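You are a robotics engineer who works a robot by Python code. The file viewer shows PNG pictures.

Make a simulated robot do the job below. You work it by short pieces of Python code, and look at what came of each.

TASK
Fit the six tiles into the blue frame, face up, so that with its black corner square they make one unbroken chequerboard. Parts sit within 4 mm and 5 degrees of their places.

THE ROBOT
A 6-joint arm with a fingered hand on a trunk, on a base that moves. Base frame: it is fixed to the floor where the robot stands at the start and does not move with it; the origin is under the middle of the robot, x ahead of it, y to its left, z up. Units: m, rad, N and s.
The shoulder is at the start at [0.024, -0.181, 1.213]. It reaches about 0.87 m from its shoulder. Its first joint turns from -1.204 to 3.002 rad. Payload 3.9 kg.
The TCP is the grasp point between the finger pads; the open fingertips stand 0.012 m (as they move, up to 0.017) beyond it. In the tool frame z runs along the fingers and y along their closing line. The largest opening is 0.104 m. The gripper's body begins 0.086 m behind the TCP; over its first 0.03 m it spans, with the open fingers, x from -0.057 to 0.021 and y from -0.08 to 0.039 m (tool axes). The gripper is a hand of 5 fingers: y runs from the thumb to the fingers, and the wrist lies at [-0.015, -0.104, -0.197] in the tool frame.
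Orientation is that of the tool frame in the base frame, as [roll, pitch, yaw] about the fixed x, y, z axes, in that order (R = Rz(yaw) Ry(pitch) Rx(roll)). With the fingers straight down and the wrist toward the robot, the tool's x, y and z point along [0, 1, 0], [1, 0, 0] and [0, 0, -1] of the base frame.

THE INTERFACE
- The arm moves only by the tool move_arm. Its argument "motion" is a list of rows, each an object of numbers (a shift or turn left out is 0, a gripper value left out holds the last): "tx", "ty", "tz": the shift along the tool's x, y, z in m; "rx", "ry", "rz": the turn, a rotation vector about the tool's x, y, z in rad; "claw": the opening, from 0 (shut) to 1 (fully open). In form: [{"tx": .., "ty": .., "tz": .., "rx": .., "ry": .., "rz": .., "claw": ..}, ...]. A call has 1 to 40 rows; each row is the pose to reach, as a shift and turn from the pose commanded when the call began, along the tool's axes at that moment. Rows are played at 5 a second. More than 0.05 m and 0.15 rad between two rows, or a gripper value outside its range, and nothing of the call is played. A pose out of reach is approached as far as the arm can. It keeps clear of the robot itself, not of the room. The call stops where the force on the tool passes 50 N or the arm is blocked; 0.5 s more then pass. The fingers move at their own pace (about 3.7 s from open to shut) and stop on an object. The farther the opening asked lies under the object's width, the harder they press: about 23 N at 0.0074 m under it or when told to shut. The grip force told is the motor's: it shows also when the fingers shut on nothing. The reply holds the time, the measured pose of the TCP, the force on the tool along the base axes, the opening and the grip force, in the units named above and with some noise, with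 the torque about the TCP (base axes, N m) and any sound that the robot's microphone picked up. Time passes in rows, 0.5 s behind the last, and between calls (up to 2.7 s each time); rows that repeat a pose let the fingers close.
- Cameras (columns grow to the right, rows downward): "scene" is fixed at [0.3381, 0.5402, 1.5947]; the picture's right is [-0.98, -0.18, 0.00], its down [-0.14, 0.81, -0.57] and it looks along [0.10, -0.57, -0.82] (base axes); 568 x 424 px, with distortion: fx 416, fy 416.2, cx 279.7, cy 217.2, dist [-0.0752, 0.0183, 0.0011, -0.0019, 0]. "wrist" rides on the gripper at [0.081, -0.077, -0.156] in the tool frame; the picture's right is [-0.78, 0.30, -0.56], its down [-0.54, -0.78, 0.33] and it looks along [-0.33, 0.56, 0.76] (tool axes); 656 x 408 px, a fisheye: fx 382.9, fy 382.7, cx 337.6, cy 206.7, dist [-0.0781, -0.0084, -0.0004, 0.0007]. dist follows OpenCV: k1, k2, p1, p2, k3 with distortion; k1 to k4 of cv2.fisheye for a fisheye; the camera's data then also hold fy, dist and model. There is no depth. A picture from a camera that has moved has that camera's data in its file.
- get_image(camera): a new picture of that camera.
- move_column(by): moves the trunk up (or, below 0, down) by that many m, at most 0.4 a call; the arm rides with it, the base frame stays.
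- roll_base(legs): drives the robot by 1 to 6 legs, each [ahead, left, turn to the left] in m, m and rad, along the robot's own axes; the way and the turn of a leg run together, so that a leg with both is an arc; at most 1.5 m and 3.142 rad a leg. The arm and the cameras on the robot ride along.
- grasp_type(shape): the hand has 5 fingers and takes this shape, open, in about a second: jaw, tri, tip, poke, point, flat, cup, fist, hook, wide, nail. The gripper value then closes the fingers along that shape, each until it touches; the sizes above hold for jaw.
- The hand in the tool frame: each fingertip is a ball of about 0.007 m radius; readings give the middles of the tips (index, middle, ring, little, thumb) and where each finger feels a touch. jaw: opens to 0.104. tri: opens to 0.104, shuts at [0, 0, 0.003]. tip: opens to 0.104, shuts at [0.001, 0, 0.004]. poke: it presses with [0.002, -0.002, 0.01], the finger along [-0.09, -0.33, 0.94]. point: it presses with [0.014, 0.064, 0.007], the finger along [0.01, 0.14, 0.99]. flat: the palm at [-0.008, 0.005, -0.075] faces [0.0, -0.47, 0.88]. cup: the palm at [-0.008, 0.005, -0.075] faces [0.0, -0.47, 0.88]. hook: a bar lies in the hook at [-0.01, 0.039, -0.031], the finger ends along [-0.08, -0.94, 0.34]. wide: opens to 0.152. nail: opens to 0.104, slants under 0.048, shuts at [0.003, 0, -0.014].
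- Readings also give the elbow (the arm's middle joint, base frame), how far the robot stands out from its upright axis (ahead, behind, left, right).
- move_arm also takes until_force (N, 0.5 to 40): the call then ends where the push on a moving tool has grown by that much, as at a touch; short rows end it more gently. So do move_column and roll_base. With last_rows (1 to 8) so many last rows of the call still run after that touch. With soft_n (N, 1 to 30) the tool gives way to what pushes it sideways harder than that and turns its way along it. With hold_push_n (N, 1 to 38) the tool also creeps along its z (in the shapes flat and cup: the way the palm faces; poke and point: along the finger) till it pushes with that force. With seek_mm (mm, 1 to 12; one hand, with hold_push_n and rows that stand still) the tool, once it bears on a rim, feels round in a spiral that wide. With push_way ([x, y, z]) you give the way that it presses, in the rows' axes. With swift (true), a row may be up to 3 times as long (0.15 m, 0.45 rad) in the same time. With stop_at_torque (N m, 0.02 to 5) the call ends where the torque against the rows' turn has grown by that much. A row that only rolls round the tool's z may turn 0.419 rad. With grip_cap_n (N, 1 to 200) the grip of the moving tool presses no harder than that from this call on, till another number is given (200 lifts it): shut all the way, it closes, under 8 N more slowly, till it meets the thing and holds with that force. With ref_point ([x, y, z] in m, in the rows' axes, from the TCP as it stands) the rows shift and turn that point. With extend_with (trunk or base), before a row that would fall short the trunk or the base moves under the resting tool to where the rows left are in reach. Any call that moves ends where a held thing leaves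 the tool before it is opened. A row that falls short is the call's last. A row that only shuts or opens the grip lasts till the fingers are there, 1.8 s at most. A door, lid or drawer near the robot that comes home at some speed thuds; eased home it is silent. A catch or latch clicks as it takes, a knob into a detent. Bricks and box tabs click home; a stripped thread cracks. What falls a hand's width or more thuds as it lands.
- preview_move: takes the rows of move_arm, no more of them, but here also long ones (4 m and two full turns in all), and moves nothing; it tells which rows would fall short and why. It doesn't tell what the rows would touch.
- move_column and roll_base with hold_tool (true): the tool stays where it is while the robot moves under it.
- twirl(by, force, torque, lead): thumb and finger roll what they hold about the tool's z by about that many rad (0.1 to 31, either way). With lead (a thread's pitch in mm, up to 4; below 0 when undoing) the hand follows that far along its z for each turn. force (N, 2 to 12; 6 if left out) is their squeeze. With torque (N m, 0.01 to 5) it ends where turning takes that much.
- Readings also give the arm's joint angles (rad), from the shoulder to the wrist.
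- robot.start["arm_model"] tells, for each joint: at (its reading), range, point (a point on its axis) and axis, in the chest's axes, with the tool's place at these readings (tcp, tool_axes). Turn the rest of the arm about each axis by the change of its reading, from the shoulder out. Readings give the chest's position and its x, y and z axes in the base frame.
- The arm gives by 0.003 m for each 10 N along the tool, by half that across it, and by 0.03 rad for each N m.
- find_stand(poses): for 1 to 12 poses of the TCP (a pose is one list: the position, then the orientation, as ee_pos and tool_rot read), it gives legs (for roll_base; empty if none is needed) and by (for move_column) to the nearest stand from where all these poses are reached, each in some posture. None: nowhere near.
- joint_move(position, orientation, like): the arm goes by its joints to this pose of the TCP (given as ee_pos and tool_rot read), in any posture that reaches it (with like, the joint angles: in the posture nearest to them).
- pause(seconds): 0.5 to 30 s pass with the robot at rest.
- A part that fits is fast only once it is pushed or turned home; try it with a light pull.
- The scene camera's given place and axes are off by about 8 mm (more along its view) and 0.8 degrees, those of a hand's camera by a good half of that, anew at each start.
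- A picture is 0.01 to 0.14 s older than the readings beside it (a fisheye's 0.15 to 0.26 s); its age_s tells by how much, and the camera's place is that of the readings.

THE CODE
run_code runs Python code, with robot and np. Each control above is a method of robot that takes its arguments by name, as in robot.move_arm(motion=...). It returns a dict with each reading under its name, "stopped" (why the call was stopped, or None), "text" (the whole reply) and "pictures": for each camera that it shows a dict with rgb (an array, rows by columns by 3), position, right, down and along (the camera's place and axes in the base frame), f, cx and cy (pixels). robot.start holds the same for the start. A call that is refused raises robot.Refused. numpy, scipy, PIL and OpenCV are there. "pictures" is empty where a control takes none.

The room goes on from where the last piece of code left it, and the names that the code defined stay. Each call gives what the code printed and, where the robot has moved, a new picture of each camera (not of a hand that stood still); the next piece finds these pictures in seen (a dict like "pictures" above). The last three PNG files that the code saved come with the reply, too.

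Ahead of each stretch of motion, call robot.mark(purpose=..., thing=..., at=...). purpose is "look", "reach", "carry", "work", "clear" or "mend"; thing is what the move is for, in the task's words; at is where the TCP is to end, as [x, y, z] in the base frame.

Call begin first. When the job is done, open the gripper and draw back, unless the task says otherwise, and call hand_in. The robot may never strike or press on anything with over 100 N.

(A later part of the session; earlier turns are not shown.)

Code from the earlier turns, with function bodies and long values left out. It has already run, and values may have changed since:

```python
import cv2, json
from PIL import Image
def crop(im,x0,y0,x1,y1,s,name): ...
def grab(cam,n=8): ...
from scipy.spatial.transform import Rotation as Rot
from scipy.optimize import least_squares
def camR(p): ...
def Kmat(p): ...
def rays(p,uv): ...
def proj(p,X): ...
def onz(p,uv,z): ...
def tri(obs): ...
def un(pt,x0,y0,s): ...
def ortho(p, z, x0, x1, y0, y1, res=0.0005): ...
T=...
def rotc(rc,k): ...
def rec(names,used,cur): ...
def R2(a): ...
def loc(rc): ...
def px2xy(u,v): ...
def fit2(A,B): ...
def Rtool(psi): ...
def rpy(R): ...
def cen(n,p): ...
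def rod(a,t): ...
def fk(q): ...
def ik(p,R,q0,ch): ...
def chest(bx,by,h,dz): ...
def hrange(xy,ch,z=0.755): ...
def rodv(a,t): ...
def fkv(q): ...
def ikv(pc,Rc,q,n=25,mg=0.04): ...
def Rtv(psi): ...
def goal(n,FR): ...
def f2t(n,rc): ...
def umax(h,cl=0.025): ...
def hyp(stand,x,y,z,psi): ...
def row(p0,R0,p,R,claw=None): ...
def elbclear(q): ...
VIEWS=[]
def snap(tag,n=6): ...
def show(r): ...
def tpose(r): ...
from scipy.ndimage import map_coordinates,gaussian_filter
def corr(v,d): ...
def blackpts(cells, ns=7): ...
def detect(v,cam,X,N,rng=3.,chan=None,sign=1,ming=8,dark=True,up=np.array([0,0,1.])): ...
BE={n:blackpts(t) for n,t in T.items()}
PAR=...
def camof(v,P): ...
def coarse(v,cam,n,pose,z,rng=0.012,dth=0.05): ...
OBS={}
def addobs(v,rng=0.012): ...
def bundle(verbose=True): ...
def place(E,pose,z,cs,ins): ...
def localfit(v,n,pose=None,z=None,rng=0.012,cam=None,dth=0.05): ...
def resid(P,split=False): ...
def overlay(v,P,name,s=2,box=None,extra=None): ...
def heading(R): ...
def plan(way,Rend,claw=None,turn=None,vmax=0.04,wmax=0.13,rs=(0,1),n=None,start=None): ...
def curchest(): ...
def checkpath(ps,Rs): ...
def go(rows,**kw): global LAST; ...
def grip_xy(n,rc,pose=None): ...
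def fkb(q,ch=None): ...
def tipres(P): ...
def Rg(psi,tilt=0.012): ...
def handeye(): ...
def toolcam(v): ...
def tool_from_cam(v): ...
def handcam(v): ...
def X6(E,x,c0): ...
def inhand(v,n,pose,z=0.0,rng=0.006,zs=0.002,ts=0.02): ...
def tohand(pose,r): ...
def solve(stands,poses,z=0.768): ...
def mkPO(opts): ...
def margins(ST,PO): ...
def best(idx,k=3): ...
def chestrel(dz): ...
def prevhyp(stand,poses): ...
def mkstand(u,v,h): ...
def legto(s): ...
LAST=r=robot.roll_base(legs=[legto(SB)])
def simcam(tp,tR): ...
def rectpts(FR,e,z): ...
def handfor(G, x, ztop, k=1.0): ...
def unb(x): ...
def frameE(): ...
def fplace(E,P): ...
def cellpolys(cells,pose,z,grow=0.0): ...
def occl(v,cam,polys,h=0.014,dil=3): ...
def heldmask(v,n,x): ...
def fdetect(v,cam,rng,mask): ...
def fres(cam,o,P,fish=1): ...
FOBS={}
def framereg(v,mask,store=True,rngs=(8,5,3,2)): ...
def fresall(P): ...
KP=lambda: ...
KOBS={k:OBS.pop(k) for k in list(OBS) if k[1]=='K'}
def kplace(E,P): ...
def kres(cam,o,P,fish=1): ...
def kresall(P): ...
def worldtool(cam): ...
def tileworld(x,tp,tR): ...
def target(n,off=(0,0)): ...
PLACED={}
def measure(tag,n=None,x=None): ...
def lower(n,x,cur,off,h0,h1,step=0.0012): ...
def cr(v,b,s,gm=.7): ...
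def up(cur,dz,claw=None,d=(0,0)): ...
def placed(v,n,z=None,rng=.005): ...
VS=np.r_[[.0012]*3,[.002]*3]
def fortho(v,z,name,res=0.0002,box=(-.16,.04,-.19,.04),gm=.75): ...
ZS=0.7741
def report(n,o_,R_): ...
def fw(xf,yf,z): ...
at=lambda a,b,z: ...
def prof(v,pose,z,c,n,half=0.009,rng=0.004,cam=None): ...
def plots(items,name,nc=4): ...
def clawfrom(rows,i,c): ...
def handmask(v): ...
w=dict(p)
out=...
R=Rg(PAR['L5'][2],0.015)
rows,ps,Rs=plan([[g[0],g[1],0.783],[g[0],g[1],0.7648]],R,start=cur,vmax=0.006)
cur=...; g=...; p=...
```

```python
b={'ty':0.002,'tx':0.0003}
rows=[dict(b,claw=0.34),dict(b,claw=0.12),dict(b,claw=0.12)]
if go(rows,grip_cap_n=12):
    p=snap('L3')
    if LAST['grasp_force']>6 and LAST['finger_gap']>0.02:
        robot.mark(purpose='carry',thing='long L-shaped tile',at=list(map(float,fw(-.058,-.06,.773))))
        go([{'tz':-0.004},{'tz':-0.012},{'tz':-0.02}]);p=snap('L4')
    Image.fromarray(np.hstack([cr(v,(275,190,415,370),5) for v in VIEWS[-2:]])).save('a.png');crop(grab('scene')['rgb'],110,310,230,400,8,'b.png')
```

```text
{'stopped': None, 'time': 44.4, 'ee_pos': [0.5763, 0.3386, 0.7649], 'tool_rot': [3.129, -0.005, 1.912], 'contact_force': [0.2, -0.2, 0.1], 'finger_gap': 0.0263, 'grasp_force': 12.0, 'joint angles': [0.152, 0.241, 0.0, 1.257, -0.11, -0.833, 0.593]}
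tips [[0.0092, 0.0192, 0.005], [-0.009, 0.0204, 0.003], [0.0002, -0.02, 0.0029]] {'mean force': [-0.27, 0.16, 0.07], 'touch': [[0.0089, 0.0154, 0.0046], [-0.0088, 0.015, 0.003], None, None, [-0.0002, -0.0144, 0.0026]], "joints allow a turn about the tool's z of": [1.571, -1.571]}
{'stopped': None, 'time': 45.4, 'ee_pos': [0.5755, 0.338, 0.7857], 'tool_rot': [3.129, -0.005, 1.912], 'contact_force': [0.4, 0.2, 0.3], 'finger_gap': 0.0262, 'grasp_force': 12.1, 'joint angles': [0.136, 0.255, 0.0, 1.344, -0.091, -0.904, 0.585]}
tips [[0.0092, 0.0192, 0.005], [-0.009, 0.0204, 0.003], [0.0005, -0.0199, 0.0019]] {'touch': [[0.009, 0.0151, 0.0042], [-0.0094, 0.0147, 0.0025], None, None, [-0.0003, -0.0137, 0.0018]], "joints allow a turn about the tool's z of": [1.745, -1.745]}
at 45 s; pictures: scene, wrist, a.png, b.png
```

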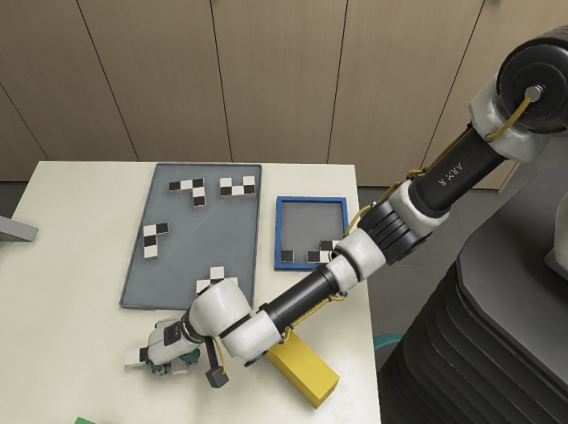

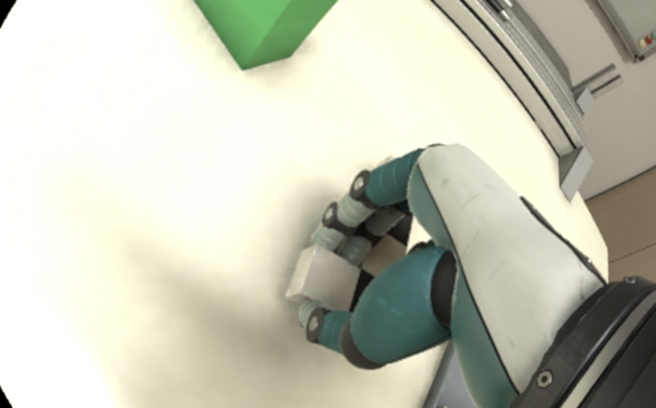

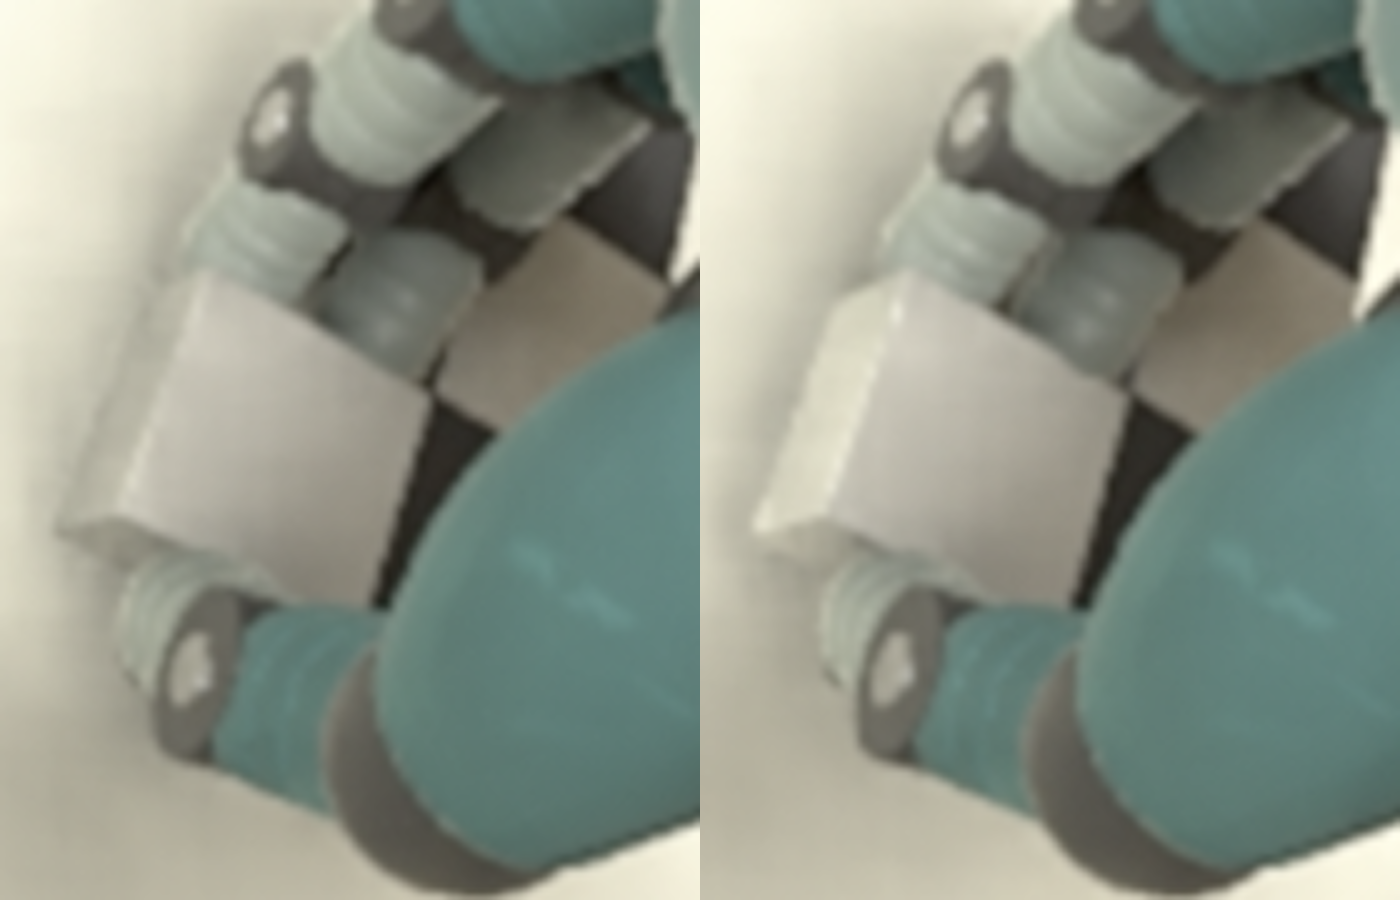

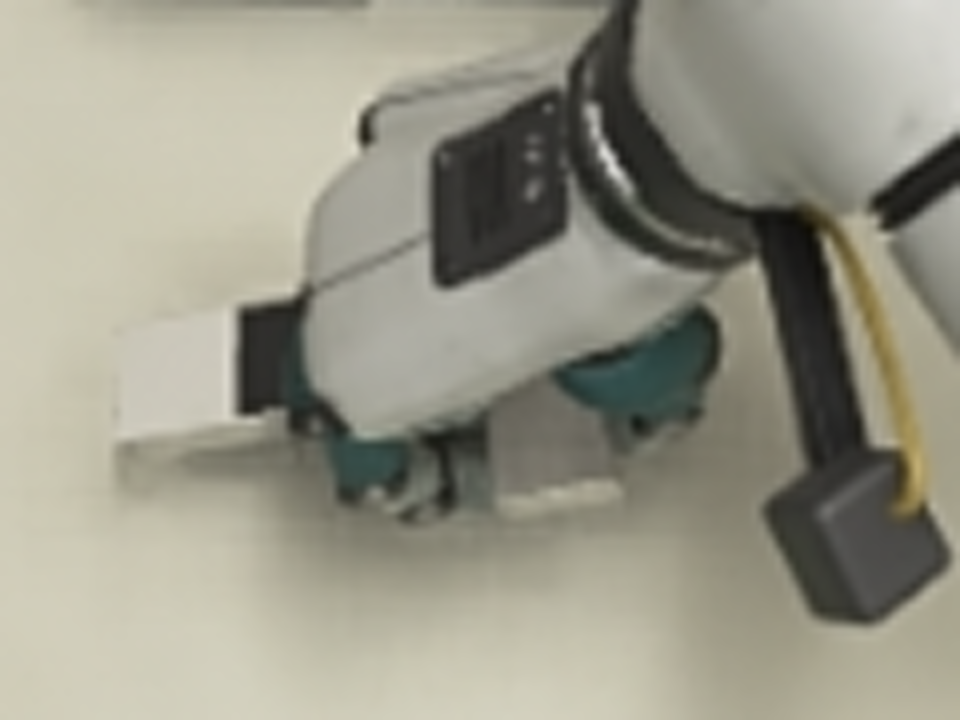

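```python
def inhand_pts(v,pts,uv,x0,ts=.02):
    cam=handcam(v);E=np.c_[np.array(pts)/.03,np.zeros((len(pts),3))]
    s=least_squares(lambda x:np.r_[(proj(cam,X6(E,x,[0,0])[0])-uv).ravel(),(x[3]-x0[3])/.001*.5,(x[4:]-x0[4:])/ts*.5],x0,x_scale='jac');print(s.x.round(4),s.fun.round(1));return s.x
LP=[(-.0753,.0147),(-.1047,.0147),(-.075,-.015),(-.045,-.0445)]
x=np.r_[tohand(PAR['L5'],LAST),.0012,.005,.012]
x=inhand_pts(p,LP,np.array([un(q,275,190,5) for q in [(205,272),(123,515),(431,396),(657,280)]]),x)
x2=inhand(p,'L5',x[:3],x[3],rng=.002,zs=.001,ts=.01)
gp,gR=handfor(target('L5',(.032,0)),np.r_[x[:4],0,.015],ZS+0.024);print(gp,rpy(gR))
rows,ps,Rs=plan([[0.577,0.32,0.81],[0.575,0.26,0.825],[0.52,0.11,0.83],[0.40,0.01,0.812],gp],gR,vmax=.04,wmax=.13);checkpath(ps,Rs);print(len(rows))
if go(rows): p=snap('L5',8);crop(p['rgb'],60,0,460,408,3,'a.png');Image.fromarray(cr(p,(275,130,415,370),5)).save('b.png');crop(grab('scene')['rgb'],265,185,385,285,8,'c.png')
```

```text
[ 0.0895  0.0022  0.0347  0.0003 -0.0023  0.0375] [ 0.2 -0.8  0.1  1.1 -0.7 -1.   0.4  0.6 -0.5 -0.2  0.6]
L4 in hand [ 0.0904 -0.0003  0.0097 -0.0002  0.0046  0.0225] +- [0.0006 0.001  0.0109 0.0012 0.0113 0.0105] 21 0.22
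[ 0.36408887 -0.0073253   0.79782406] [3.12659265 0.         0.11382174]
q min [-0.72  0.27  1.36 -0.17 -1.77  0.62  0.  ] max [ 0.129  0.645  1.983  0.111 -0.924  2.578  0.   ] end [-0.72  0.59  1.98  0.11 -1.77  2.58  0.  ]
20
{'stopped': None, 'time': 50.5, 'ee_pos': [0.3647, -0.007, 0.7972], 'tool_rot': [3.129, -0.001, 0.118], 'contact_force': [0.0, 0.0, -0.9], 'finger_gap': 0.0262, 'grasp_force': 11.9, 'joint angles': [-0.71, 0.581, 0.0, 1.993, 0.094, -1.785, 2.569]}
tips [[0.0092, 0.0192, 0.005], [-0.009, 0.0204, 0.003], [0.0005, -0.0199, 0.0019]] {'touch': [[0.0091, 0.0155, 0.0034], [-0.0087, 0.0149, 0.0034], None, None, [-0.0007, -0.0138, 0.003]], "joints allow a turn about the tool's z of": [0.349, -1.222]}
at 50 s; pictures: scene, wrist, a.png, b.png, c.png
```

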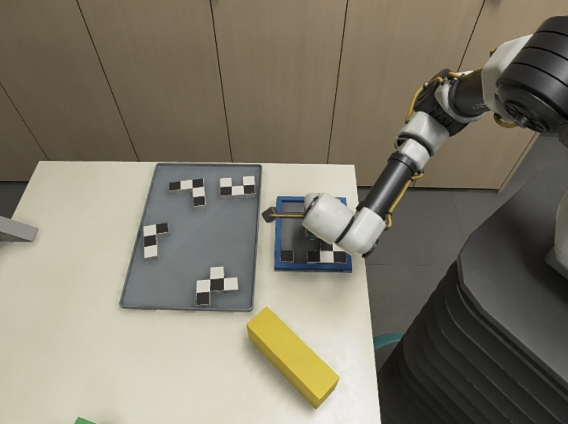

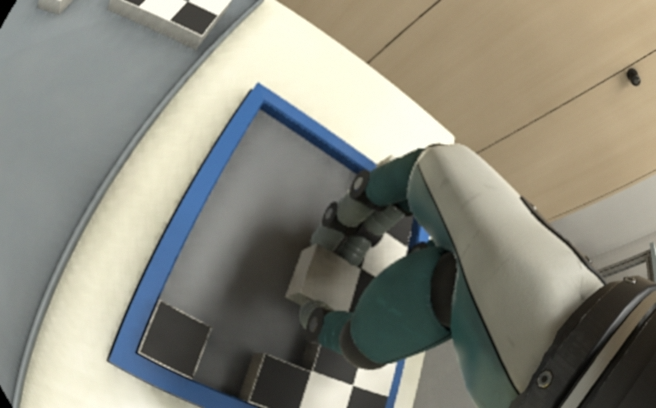

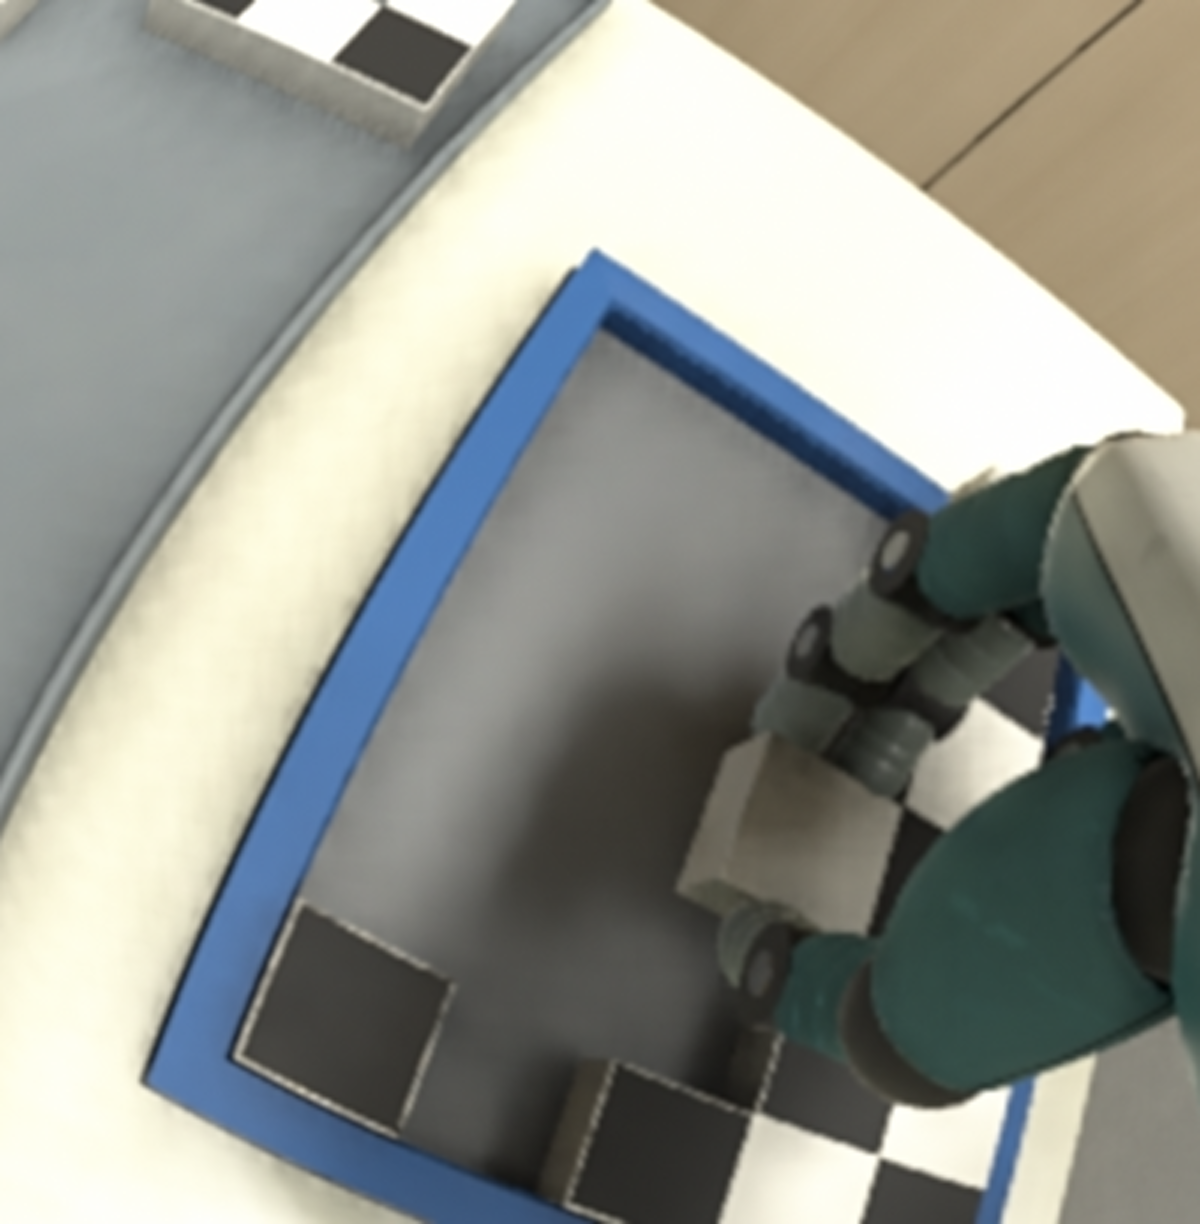

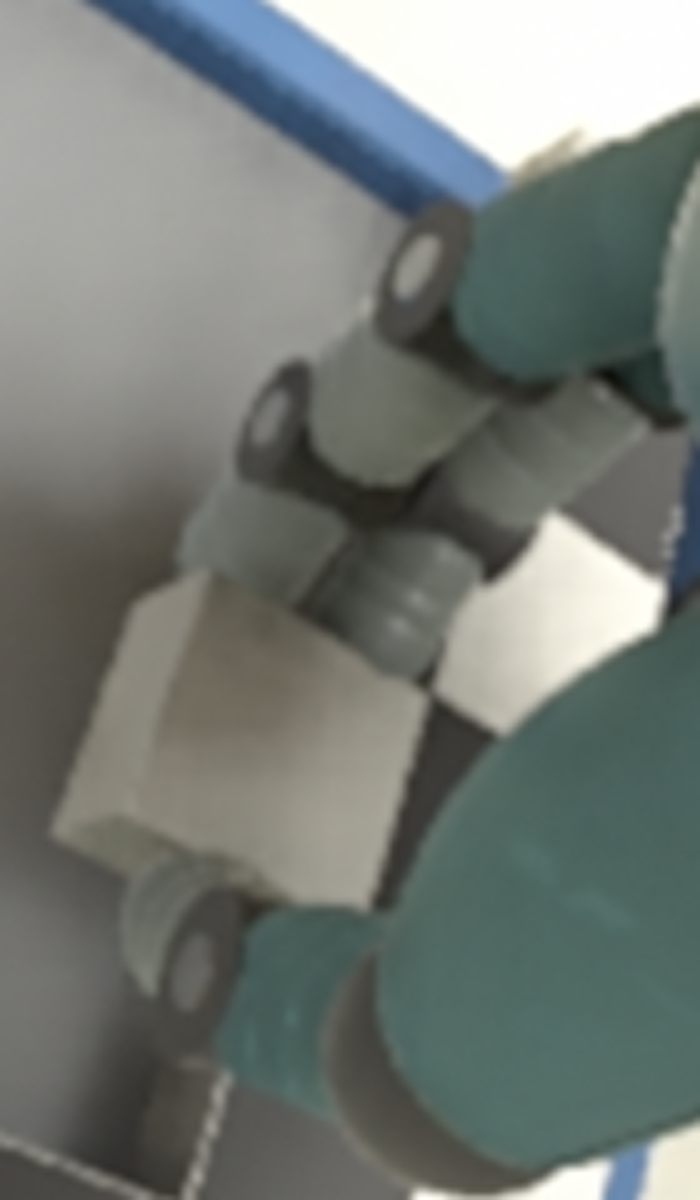

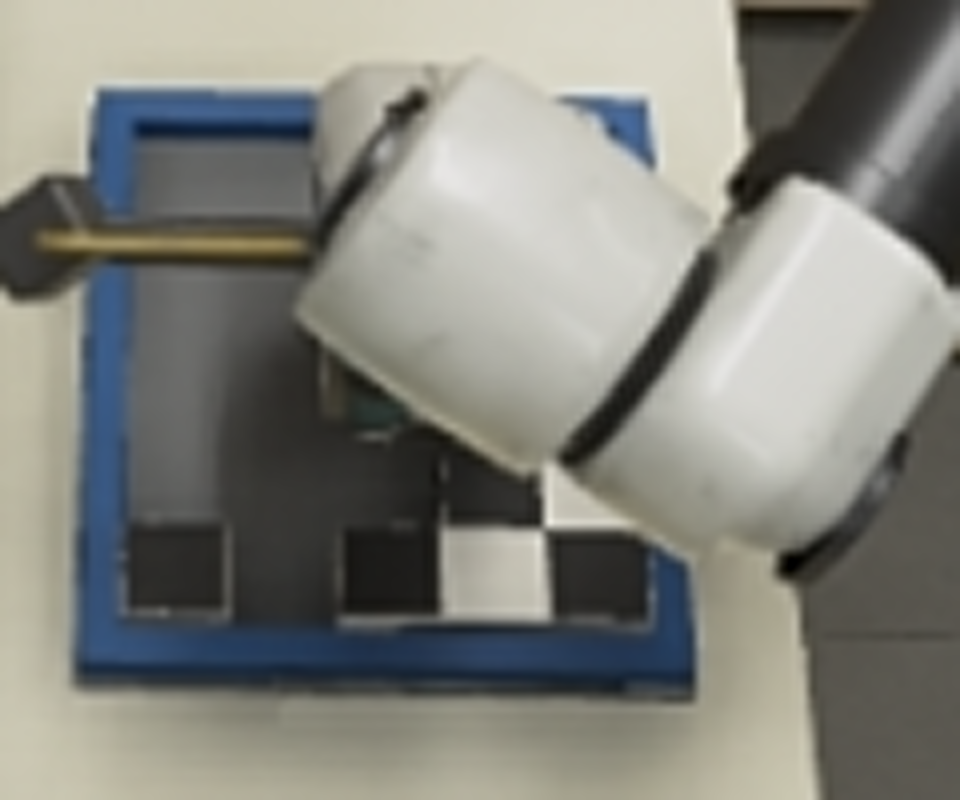

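```python
def pts6(pts,x):
    pts=np.array(pts,float);Rt=Rot.from_rotvec([x[4],x[5],0]).as_matrix()
    return np.c_[pts[:,:2]@R2(x[2]).T+x[:2],pts[:,2]]@Rt.T+[0,0,x[3]]
def inhand_pts(v,n,pts,uv,x0,ts=.03):
    cam=handcam(v);X,N=X6(BE[n],x0,[0,0]);d,nn,ok=detect(v,cam,X,N,2.5);E=BE[n][ok];d=d[ok];nn=nn[ok]
    s=least_squares(lambda x:np.r_[(proj(cam,pts6(pts,x))-uv).ravel(),(x[3]-x0[3])/.001*.5,(x[4:]-x0[4:])/ts*.5,.6*(((proj(cam,X6(E,x,[0,0])[0])-d)*nn).sum(1)+PAR['bias'][1])],x0,x_scale='jac',loss='soft_l1',f_scale=.6)
    print(s.x.round(4),(np.sqrt(np.diag(np.linalg.inv(s.jac.T@s.jac)))*.5).round(4),s.fun.round(1));return s.x
LP=[(-.0753,.0147,0),(-.1047,.0147,0),(-.075,-.015,0),(-.045,-.0443,0),(.0147,-.0153,0),(-.1047,.0147,-.016),(-.0753,.0147,-.016)]
x=inhand_pts(p,'L5',LP,np.array([un(q,275,130,5) for q in [(208,568),(128,819),(430,692),(661,581),(585,127),(50,835),(132,605)]]),np.r_[.09,.001,.02,.0008,0,.02])
def register(v,m):
    tag=v['tag'];PAR['v'+tag]=np.zeros(6);base=camof(v,PAR);polys=cellpolys([(0,0)],PAR['FR'],PAR['zfr'][0]);dd=np.zeros(6)
    for k,ps_ in PLACED.items(): polys+=cellpolys(T[k],ps_,ZS)
    for rg in (6,3,2):
        cam=corr(base,dd);o=fdetect(v,cam,rg,m|occl(v,cam,polys,.008,4 if rg>3 else 3))
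        w=dict(v);w['m']=m;w['g']=gaussian_filter(v['rgb'].mean(2),.5);d,nn,ok=detect(w,cam,*kplace(BE['K'],PAR),min(rg,4));ko=dict(v=v,E=BE['K'][ok],d=d[ok],nn=nn[ok])
        s=least_squares(lambda d:np.r_[fres(corr(base,d),o,PAR)*.6,kres(corr(base,d),ko,PAR),d/VS*.5],dd,loss='soft_l1',f_scale=.4,x_scale='jac');dd=s.x
    PAR['v'+tag]=dd;FOBS[tag]=(v,o);v['m2']=m
    if len(ko['E']): KOBS[tag,'K']=ko
    tp,tR=worldtool(camof(v,PAR));print('view',dd.round(4),len(o[0]),np.sqrt(np.mean(s.fun**2)).round(2),'tool',tp.round(4),rpy(tR).round(4));return tp,tR
cur=register(p,handmask(p)|heldmask(p,'L5',x));o5=placed(p,'P')
v11=[v for v in VIEWS if v['tag']=='P11'][0];o11=placed(v11,'P')
PAR['Pq']=o11['pose'].copy()
for t_,o_ in (('L5',o5),('P11',o11)): o_['key']='Pq';o_['zk']='zs';OBS[t_,'P']=o_
p['objs']=['U'];addobs(p,.004);bundle(False)
for k in ['he','FR','fd','kd','zfr','zs','vL5','ins','bias']: print(k,PAR[k].round(5))
report('P',np.r_[PAR['Pq'][:2],ZS],rod([0,0,1],PAR['Pq'][2]))
cur=worldtool(camof(p,PAR));report('L5',*tileworld(x,*cur))
fortho(p,PAR['zs'][0],'a.png')
```

```text
[ 0.0902  0.0005  0.021  -0.0006  0.0043  0.0209] [0.0005 0.0006 0.0056 0.0009 0.0116 0.0088] [ 0.6 -0.4 -0.9 -0.6 -0.2  0.   0.2  1.2 -0.6 -1.6  0.   0.9  0.8 -0.1 -0.7  0.1  0.   0.2  0.1 -0.   0.  -0.  -0.  -0.1 -0.2 -0.1 -0.2  0.  -0.1  0.  -0.2  0.  -0.1 -0.  -0.   0.   0.  -0.1]
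view [-0.0003  0.0005 -0.0005 -0.0021  0.002  -0.0009] 162 0.22 tool [ 0.3641 -0.0067  0.7984] [3.1266 0.0021 0.1143]
P edges 64 rms 0.19 free z,tilt [ 0.7721 -0.0115  0.0115]
  P  (2,0): up -0.4 left -0.1 h -3.8 | (3,0): up -0.4 left -0.1 h -3.8 | (4,0): up -0.4 left -0.0 h -3.8 | (3,1): up -0.4 left -0.1 h -3.8 | (4,1): up -0.4 left -0.0 h -3.8 | yaw -0.12
P edges 97 rms 0.32 free z,tilt [ 0.7725 -0.0045  0.0033]
  P  (2,0): up 0.1 left -0.4 h -3.8 | (3,0): up 0.1 left -0.4 h -3.8 | (4,0): up 0.1 left -0.5 h -3.8 | (3,1): up 0.1 left -0.4 h -3.8 | (4,1): up 0.1 left -0.5 h -3.8 | yaw 0.04
he [ 0.00407 -0.00444 -0.00445 -0.00794 -0.00192  0.00459]
FR [0.41123 0.0596  0.1478 ]
fd [0.00038 0.01207 0.76853 0.75838]
kd [ 0.00074  0.00038 -0.00064]
zfr [0.77428]
zs [0.77419]
vL5 [-0.00037  0.00033 -0.00017 -0.00072  0.00218 -0.00107]
ins [ 0.00117 -0.00009]
bias [-0.14904 -0.43212]
  P  (2,0): up -0.1 left -0.1 h 0.0 | (3,0): up -0.1 left -0.1 h 0.0 | (4,0): up -0.1 left -0.1 h 0.0 | (3,1): up -0.1 left -0.1 h 0.0 | (4,1): up -0.1 left -0.1 h 0.0 | yaw -0.01
  L5  (4,5): up 31.4 left 1.0 h 23.0 | (4,4): up 31.7 left 1.0 h 23.1 | (4,3): up 32.1 left 1.0 h 23.3 | (4,2): up 32.4 left 1.0 h 23.4 | (3,2): up 32.4 left 0.7 h 23.5 | yaw -0.67
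at 50 s; pictures: a.png
```

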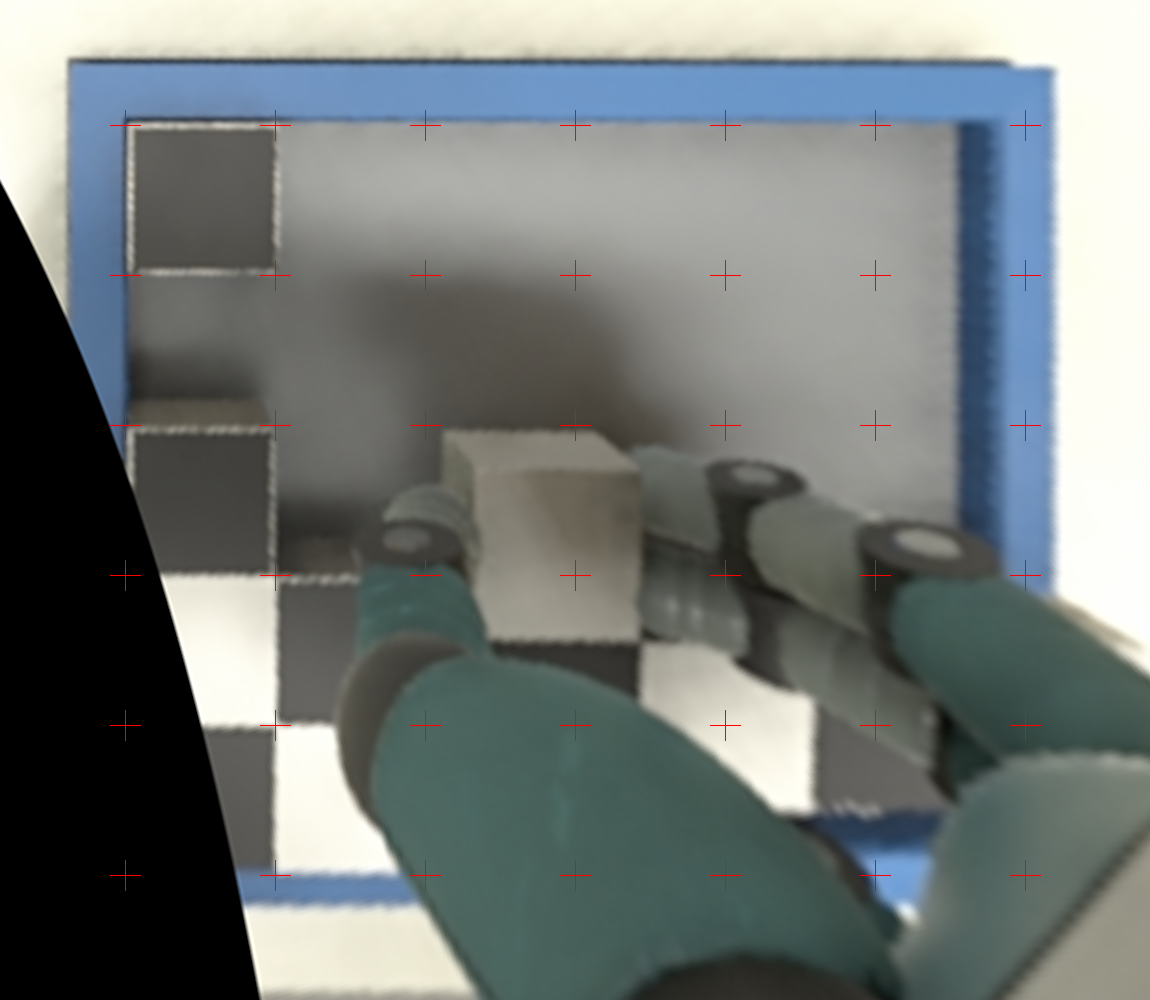

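```python
PLACED['P']=PAR['Pq'].copy();ZS=0.7742
def trk(n,x,cur,seq):
    return [row(*cur,*handfor(target(n,(a*1e-3,b*1e-3)),x,ZS+h*1e-3)) for a,b,h in seq]
seq=[(31.5,-1.0,21),(31.5,-1.4,18.5),(31.5,-1.4,16.5),(31.5,-1.4,14.5),(31.5,-.4,13),(31.5,0.2,12),(31.5,0.2,10.8),(31.5,0.2,9.5),(31.5,0.1,8),(31.5,-.2,6),(31.5,-.3,4),(31.5,-.3,2),(31.5,-.3,.7),(31.5,-.3,-.3)]
def measure2(tag,n,x):
    v=snap(tag,8);cur=register(v,handmask(v)|heldmask(v,n,x));report(n,*tileworld(x,*cur));return v,cur
if go(trk('L5',x,cur,seq),until_force=3): print(LAST['torque']);p,cur=measure2('L6','L5',x);crop(p['rgb'],60,0,460,408,3,'a.png');Image.fromarray(np.hstack([cr(v,(275,130,415,370),5) for v in VIEWS[-2:]])).save('b.png')
```

```text
{'stopped': "stopped in row 10: the force on the tool changed by as much as was asked; the commanded pose now lies on the row's line, as far along as the tool got", 'time': 53.0, 'ee_pos': [0.3655, -0.0046, 0.7862], 'tool_rot': [3.12, 0.0, 0.125], 'contact_force': [1.0, 0.2, 1.0], 'finger_gap': 0.0262, 'grasp_force': 12.4, 'joint angles': [-0.679, 0.532, 0.0, 1.937, 0.04, -1.763, 2.525]}
tips [[0.0092, 0.0192, 0.005], [-0.009, 0.0204, 0.003], [0.0012, -0.02, 0.0033]] {'touch': [[0.0087, 0.0148, 0.0041], [-0.009, 0.015, 0.0031], None, None, [0.001, -0.0139, 0.0033]], "joints allow a turn about the tool's z of": [0.349, -1.396], 'stopped in row 10': "the force on the tool changed by as much as was asked; the commanded pose now lies on the row's line, as far along as the tool got"}
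[0.04, 0.01, -0.02]
view [ 0.0002  0.0003 -0.0004 -0.0009  0.0031 -0.0012] 160 0.22 tool [ 0.3646 -0.0062  0.7864] [3.1205 0.0032 0.1227]
  L5  (4,5): up 32.5 left 1.7 h 11.6 | (4,4): up 32.6 left 1.7 h 11.6 | (4,3): up 32.7 left 1.7 h 11.6 | (4,2): up 32.9 left 1.7 h 11.6 | (3,2): up 32.9 left 1.6 h 11.6 | yaw -0.23
at 53 s; pictures: scene, wrist, a.png, b.png
```

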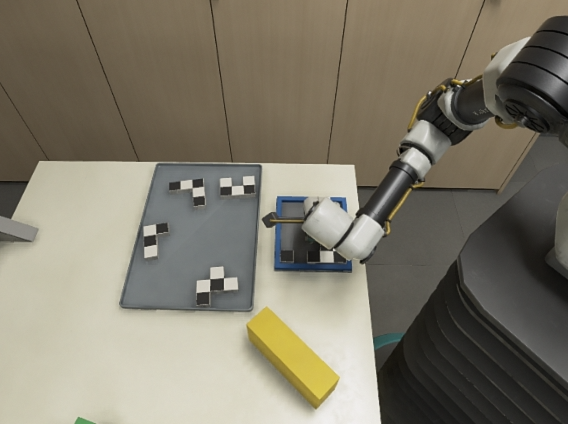

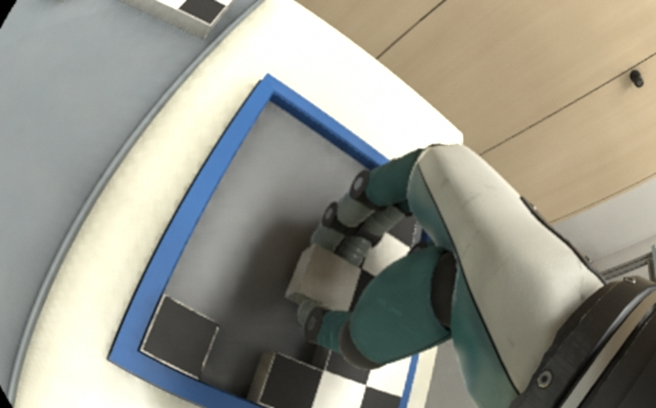

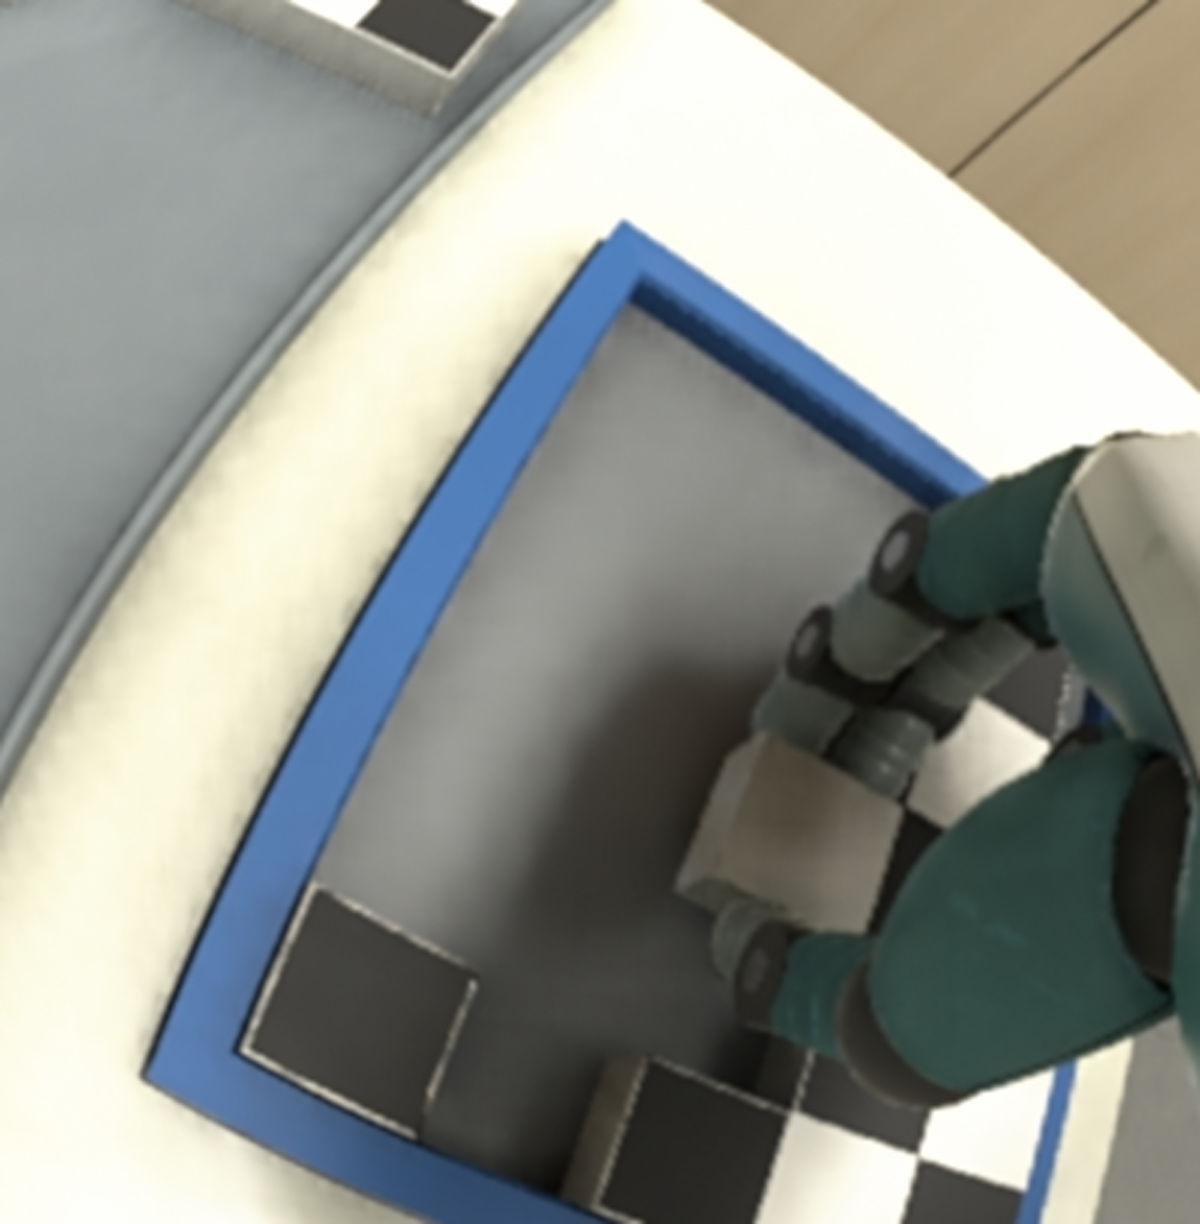

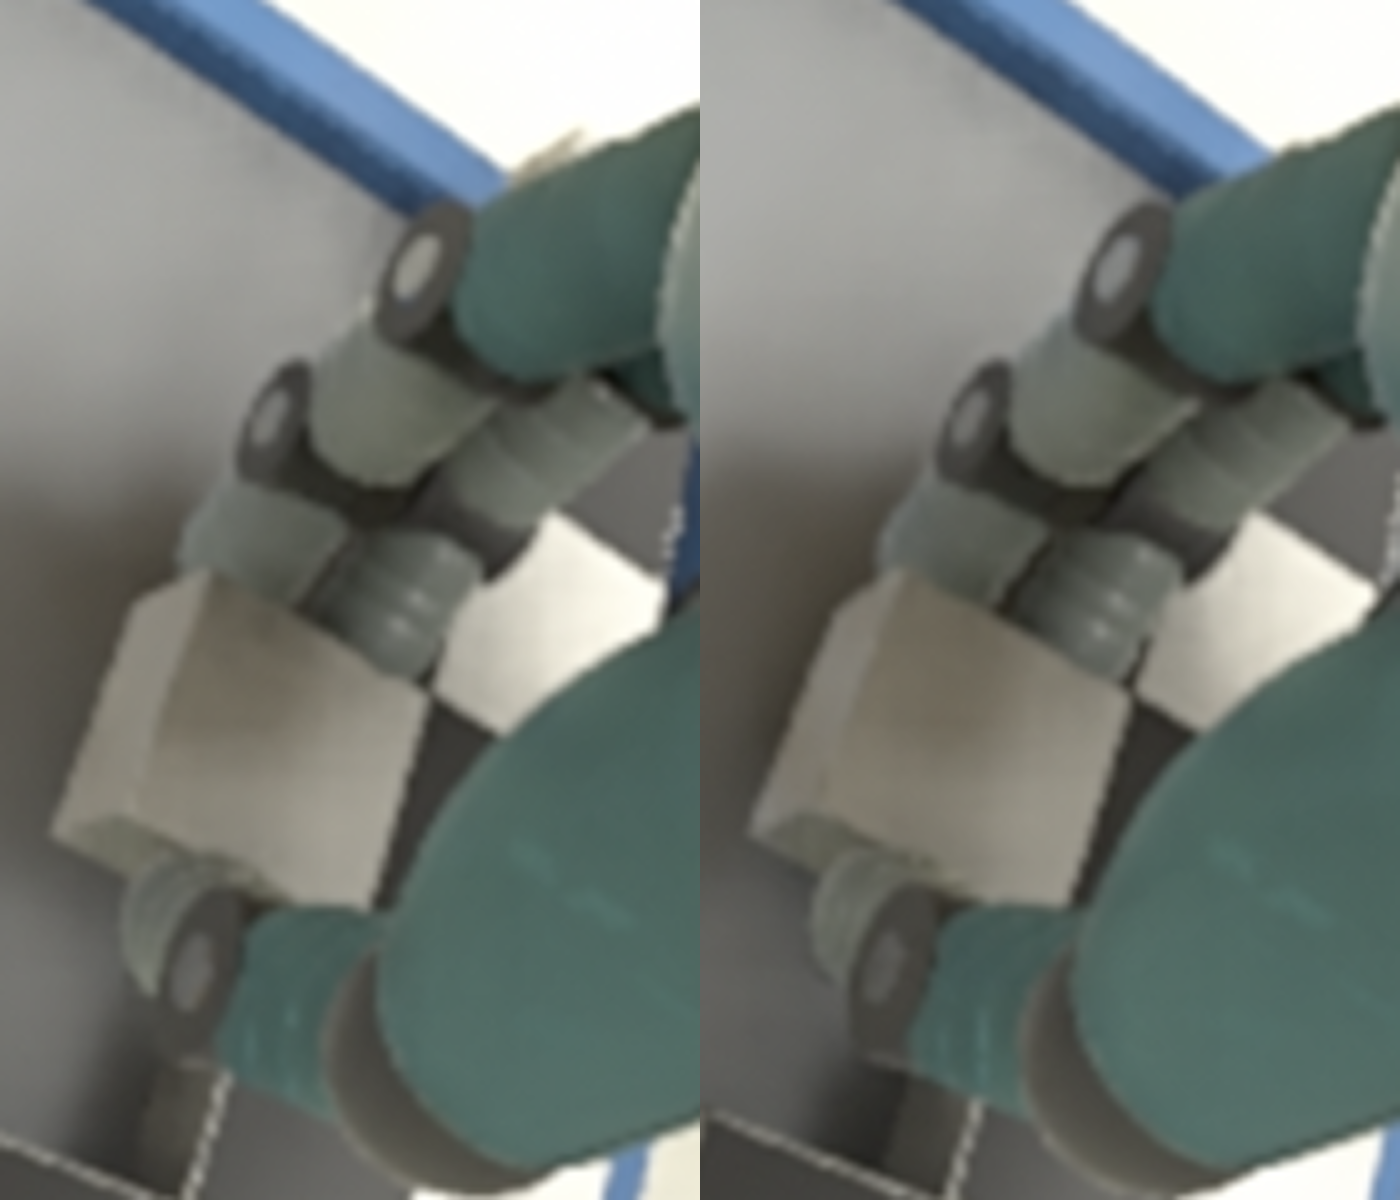

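```python
xa=x.copy()
x=inhand_pts(p,'L5',LP,np.array([un(q,275,130,5) for q in [(205,568),(125,817),(430,692),(675,590),(603,146),(48,834),(132,606)]]),np.r_[.09,-.003,-.01,.0008,0,.02],ts=.08)
report('L5',*tileworld(x,*cur));o=placed(p,'P')
def outline(n,x,v,box,s=8):
    im=cr(v,box,s);cam=handcam(v)
    for rc in T[n]:
        for z in (0,-.016):
            for d in [(1,0),(0,1),(-1,0),(0,-1)]:
                if z and (rc[0]-d[0],rc[1]-d[1]) in T[n]: continue
                t=np.linspace(-.015,.015,9)[:,None];xy=loc(rc)+np.array(d)*(.015 if (rc[0]-d[0],rc[1]-d[1]) in T[n] else .0147)+t*[-d[1],d[0]]
                for u in (proj(cam,pts6(np.c_[xy,np.full(9,z)],x))-box[:2]+.5)*s-.5: cv2.circle(im,(int(round(u[0])),int(round(u[1]))),2,(255,0,0) if z==0 else (255,255,0),-1)
    return im
Image.fromarray(np.hstack([outline('L5',xa,VIEWS[-2],(335,140,430,300)),outline('L5',x,p,(335,140,430,300))])).save('a.png')
crop(grab('scene')['rgb'],265,185,385,285,8,'c.png')
```

```text
[ 0.0908 -0.0014 -0.0011 -0.0002 -0.0392  0.0144] [0.0005 0.0007 0.0066 0.0009 0.0141 0.0124] [ 0.8 -0.6 -2.  -1.   0.3  0.3  0.2  0.3 -0.9 -4.3  0.   0.7  1.5 -0.  -0.5 -0.2 -0.   0.1  0.2  0.1 -0.5 -0.3 -0.3  0.1 -0.1  0.1  0.   0.   0.1  0.   0.2  0.  -0.1 -0.2]
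  L5  (4,5): up 30.5 left 1.9 h 14.0 | (4,4): up 31.3 left 1.9 h 13.8 | (4,3): up 32.1 left 1.9 h 13.6 | (4,2): up 32.9 left 1.9 h 13.4 | (3,2): up 32.9 left 1.1 h 12.1 | yaw -1.52
P edges 56 rms 0.11 free z,tilt [ 0.7751 -0.0026 -0.0078]
  P  (2,0): up -0.3 left -0.1 h -3.9 | (3,0): up -0.3 left -0.0 h -3.9 | (4,0): up -0.3 left 0.0 h -3.9 | (3,1): up -0.4 left -0.0 h -3.9 | (4,1): up -0.4 left 0.0 h -3.9 | yaw -0.15
at 53 s; pictures: a.png, c.png
```

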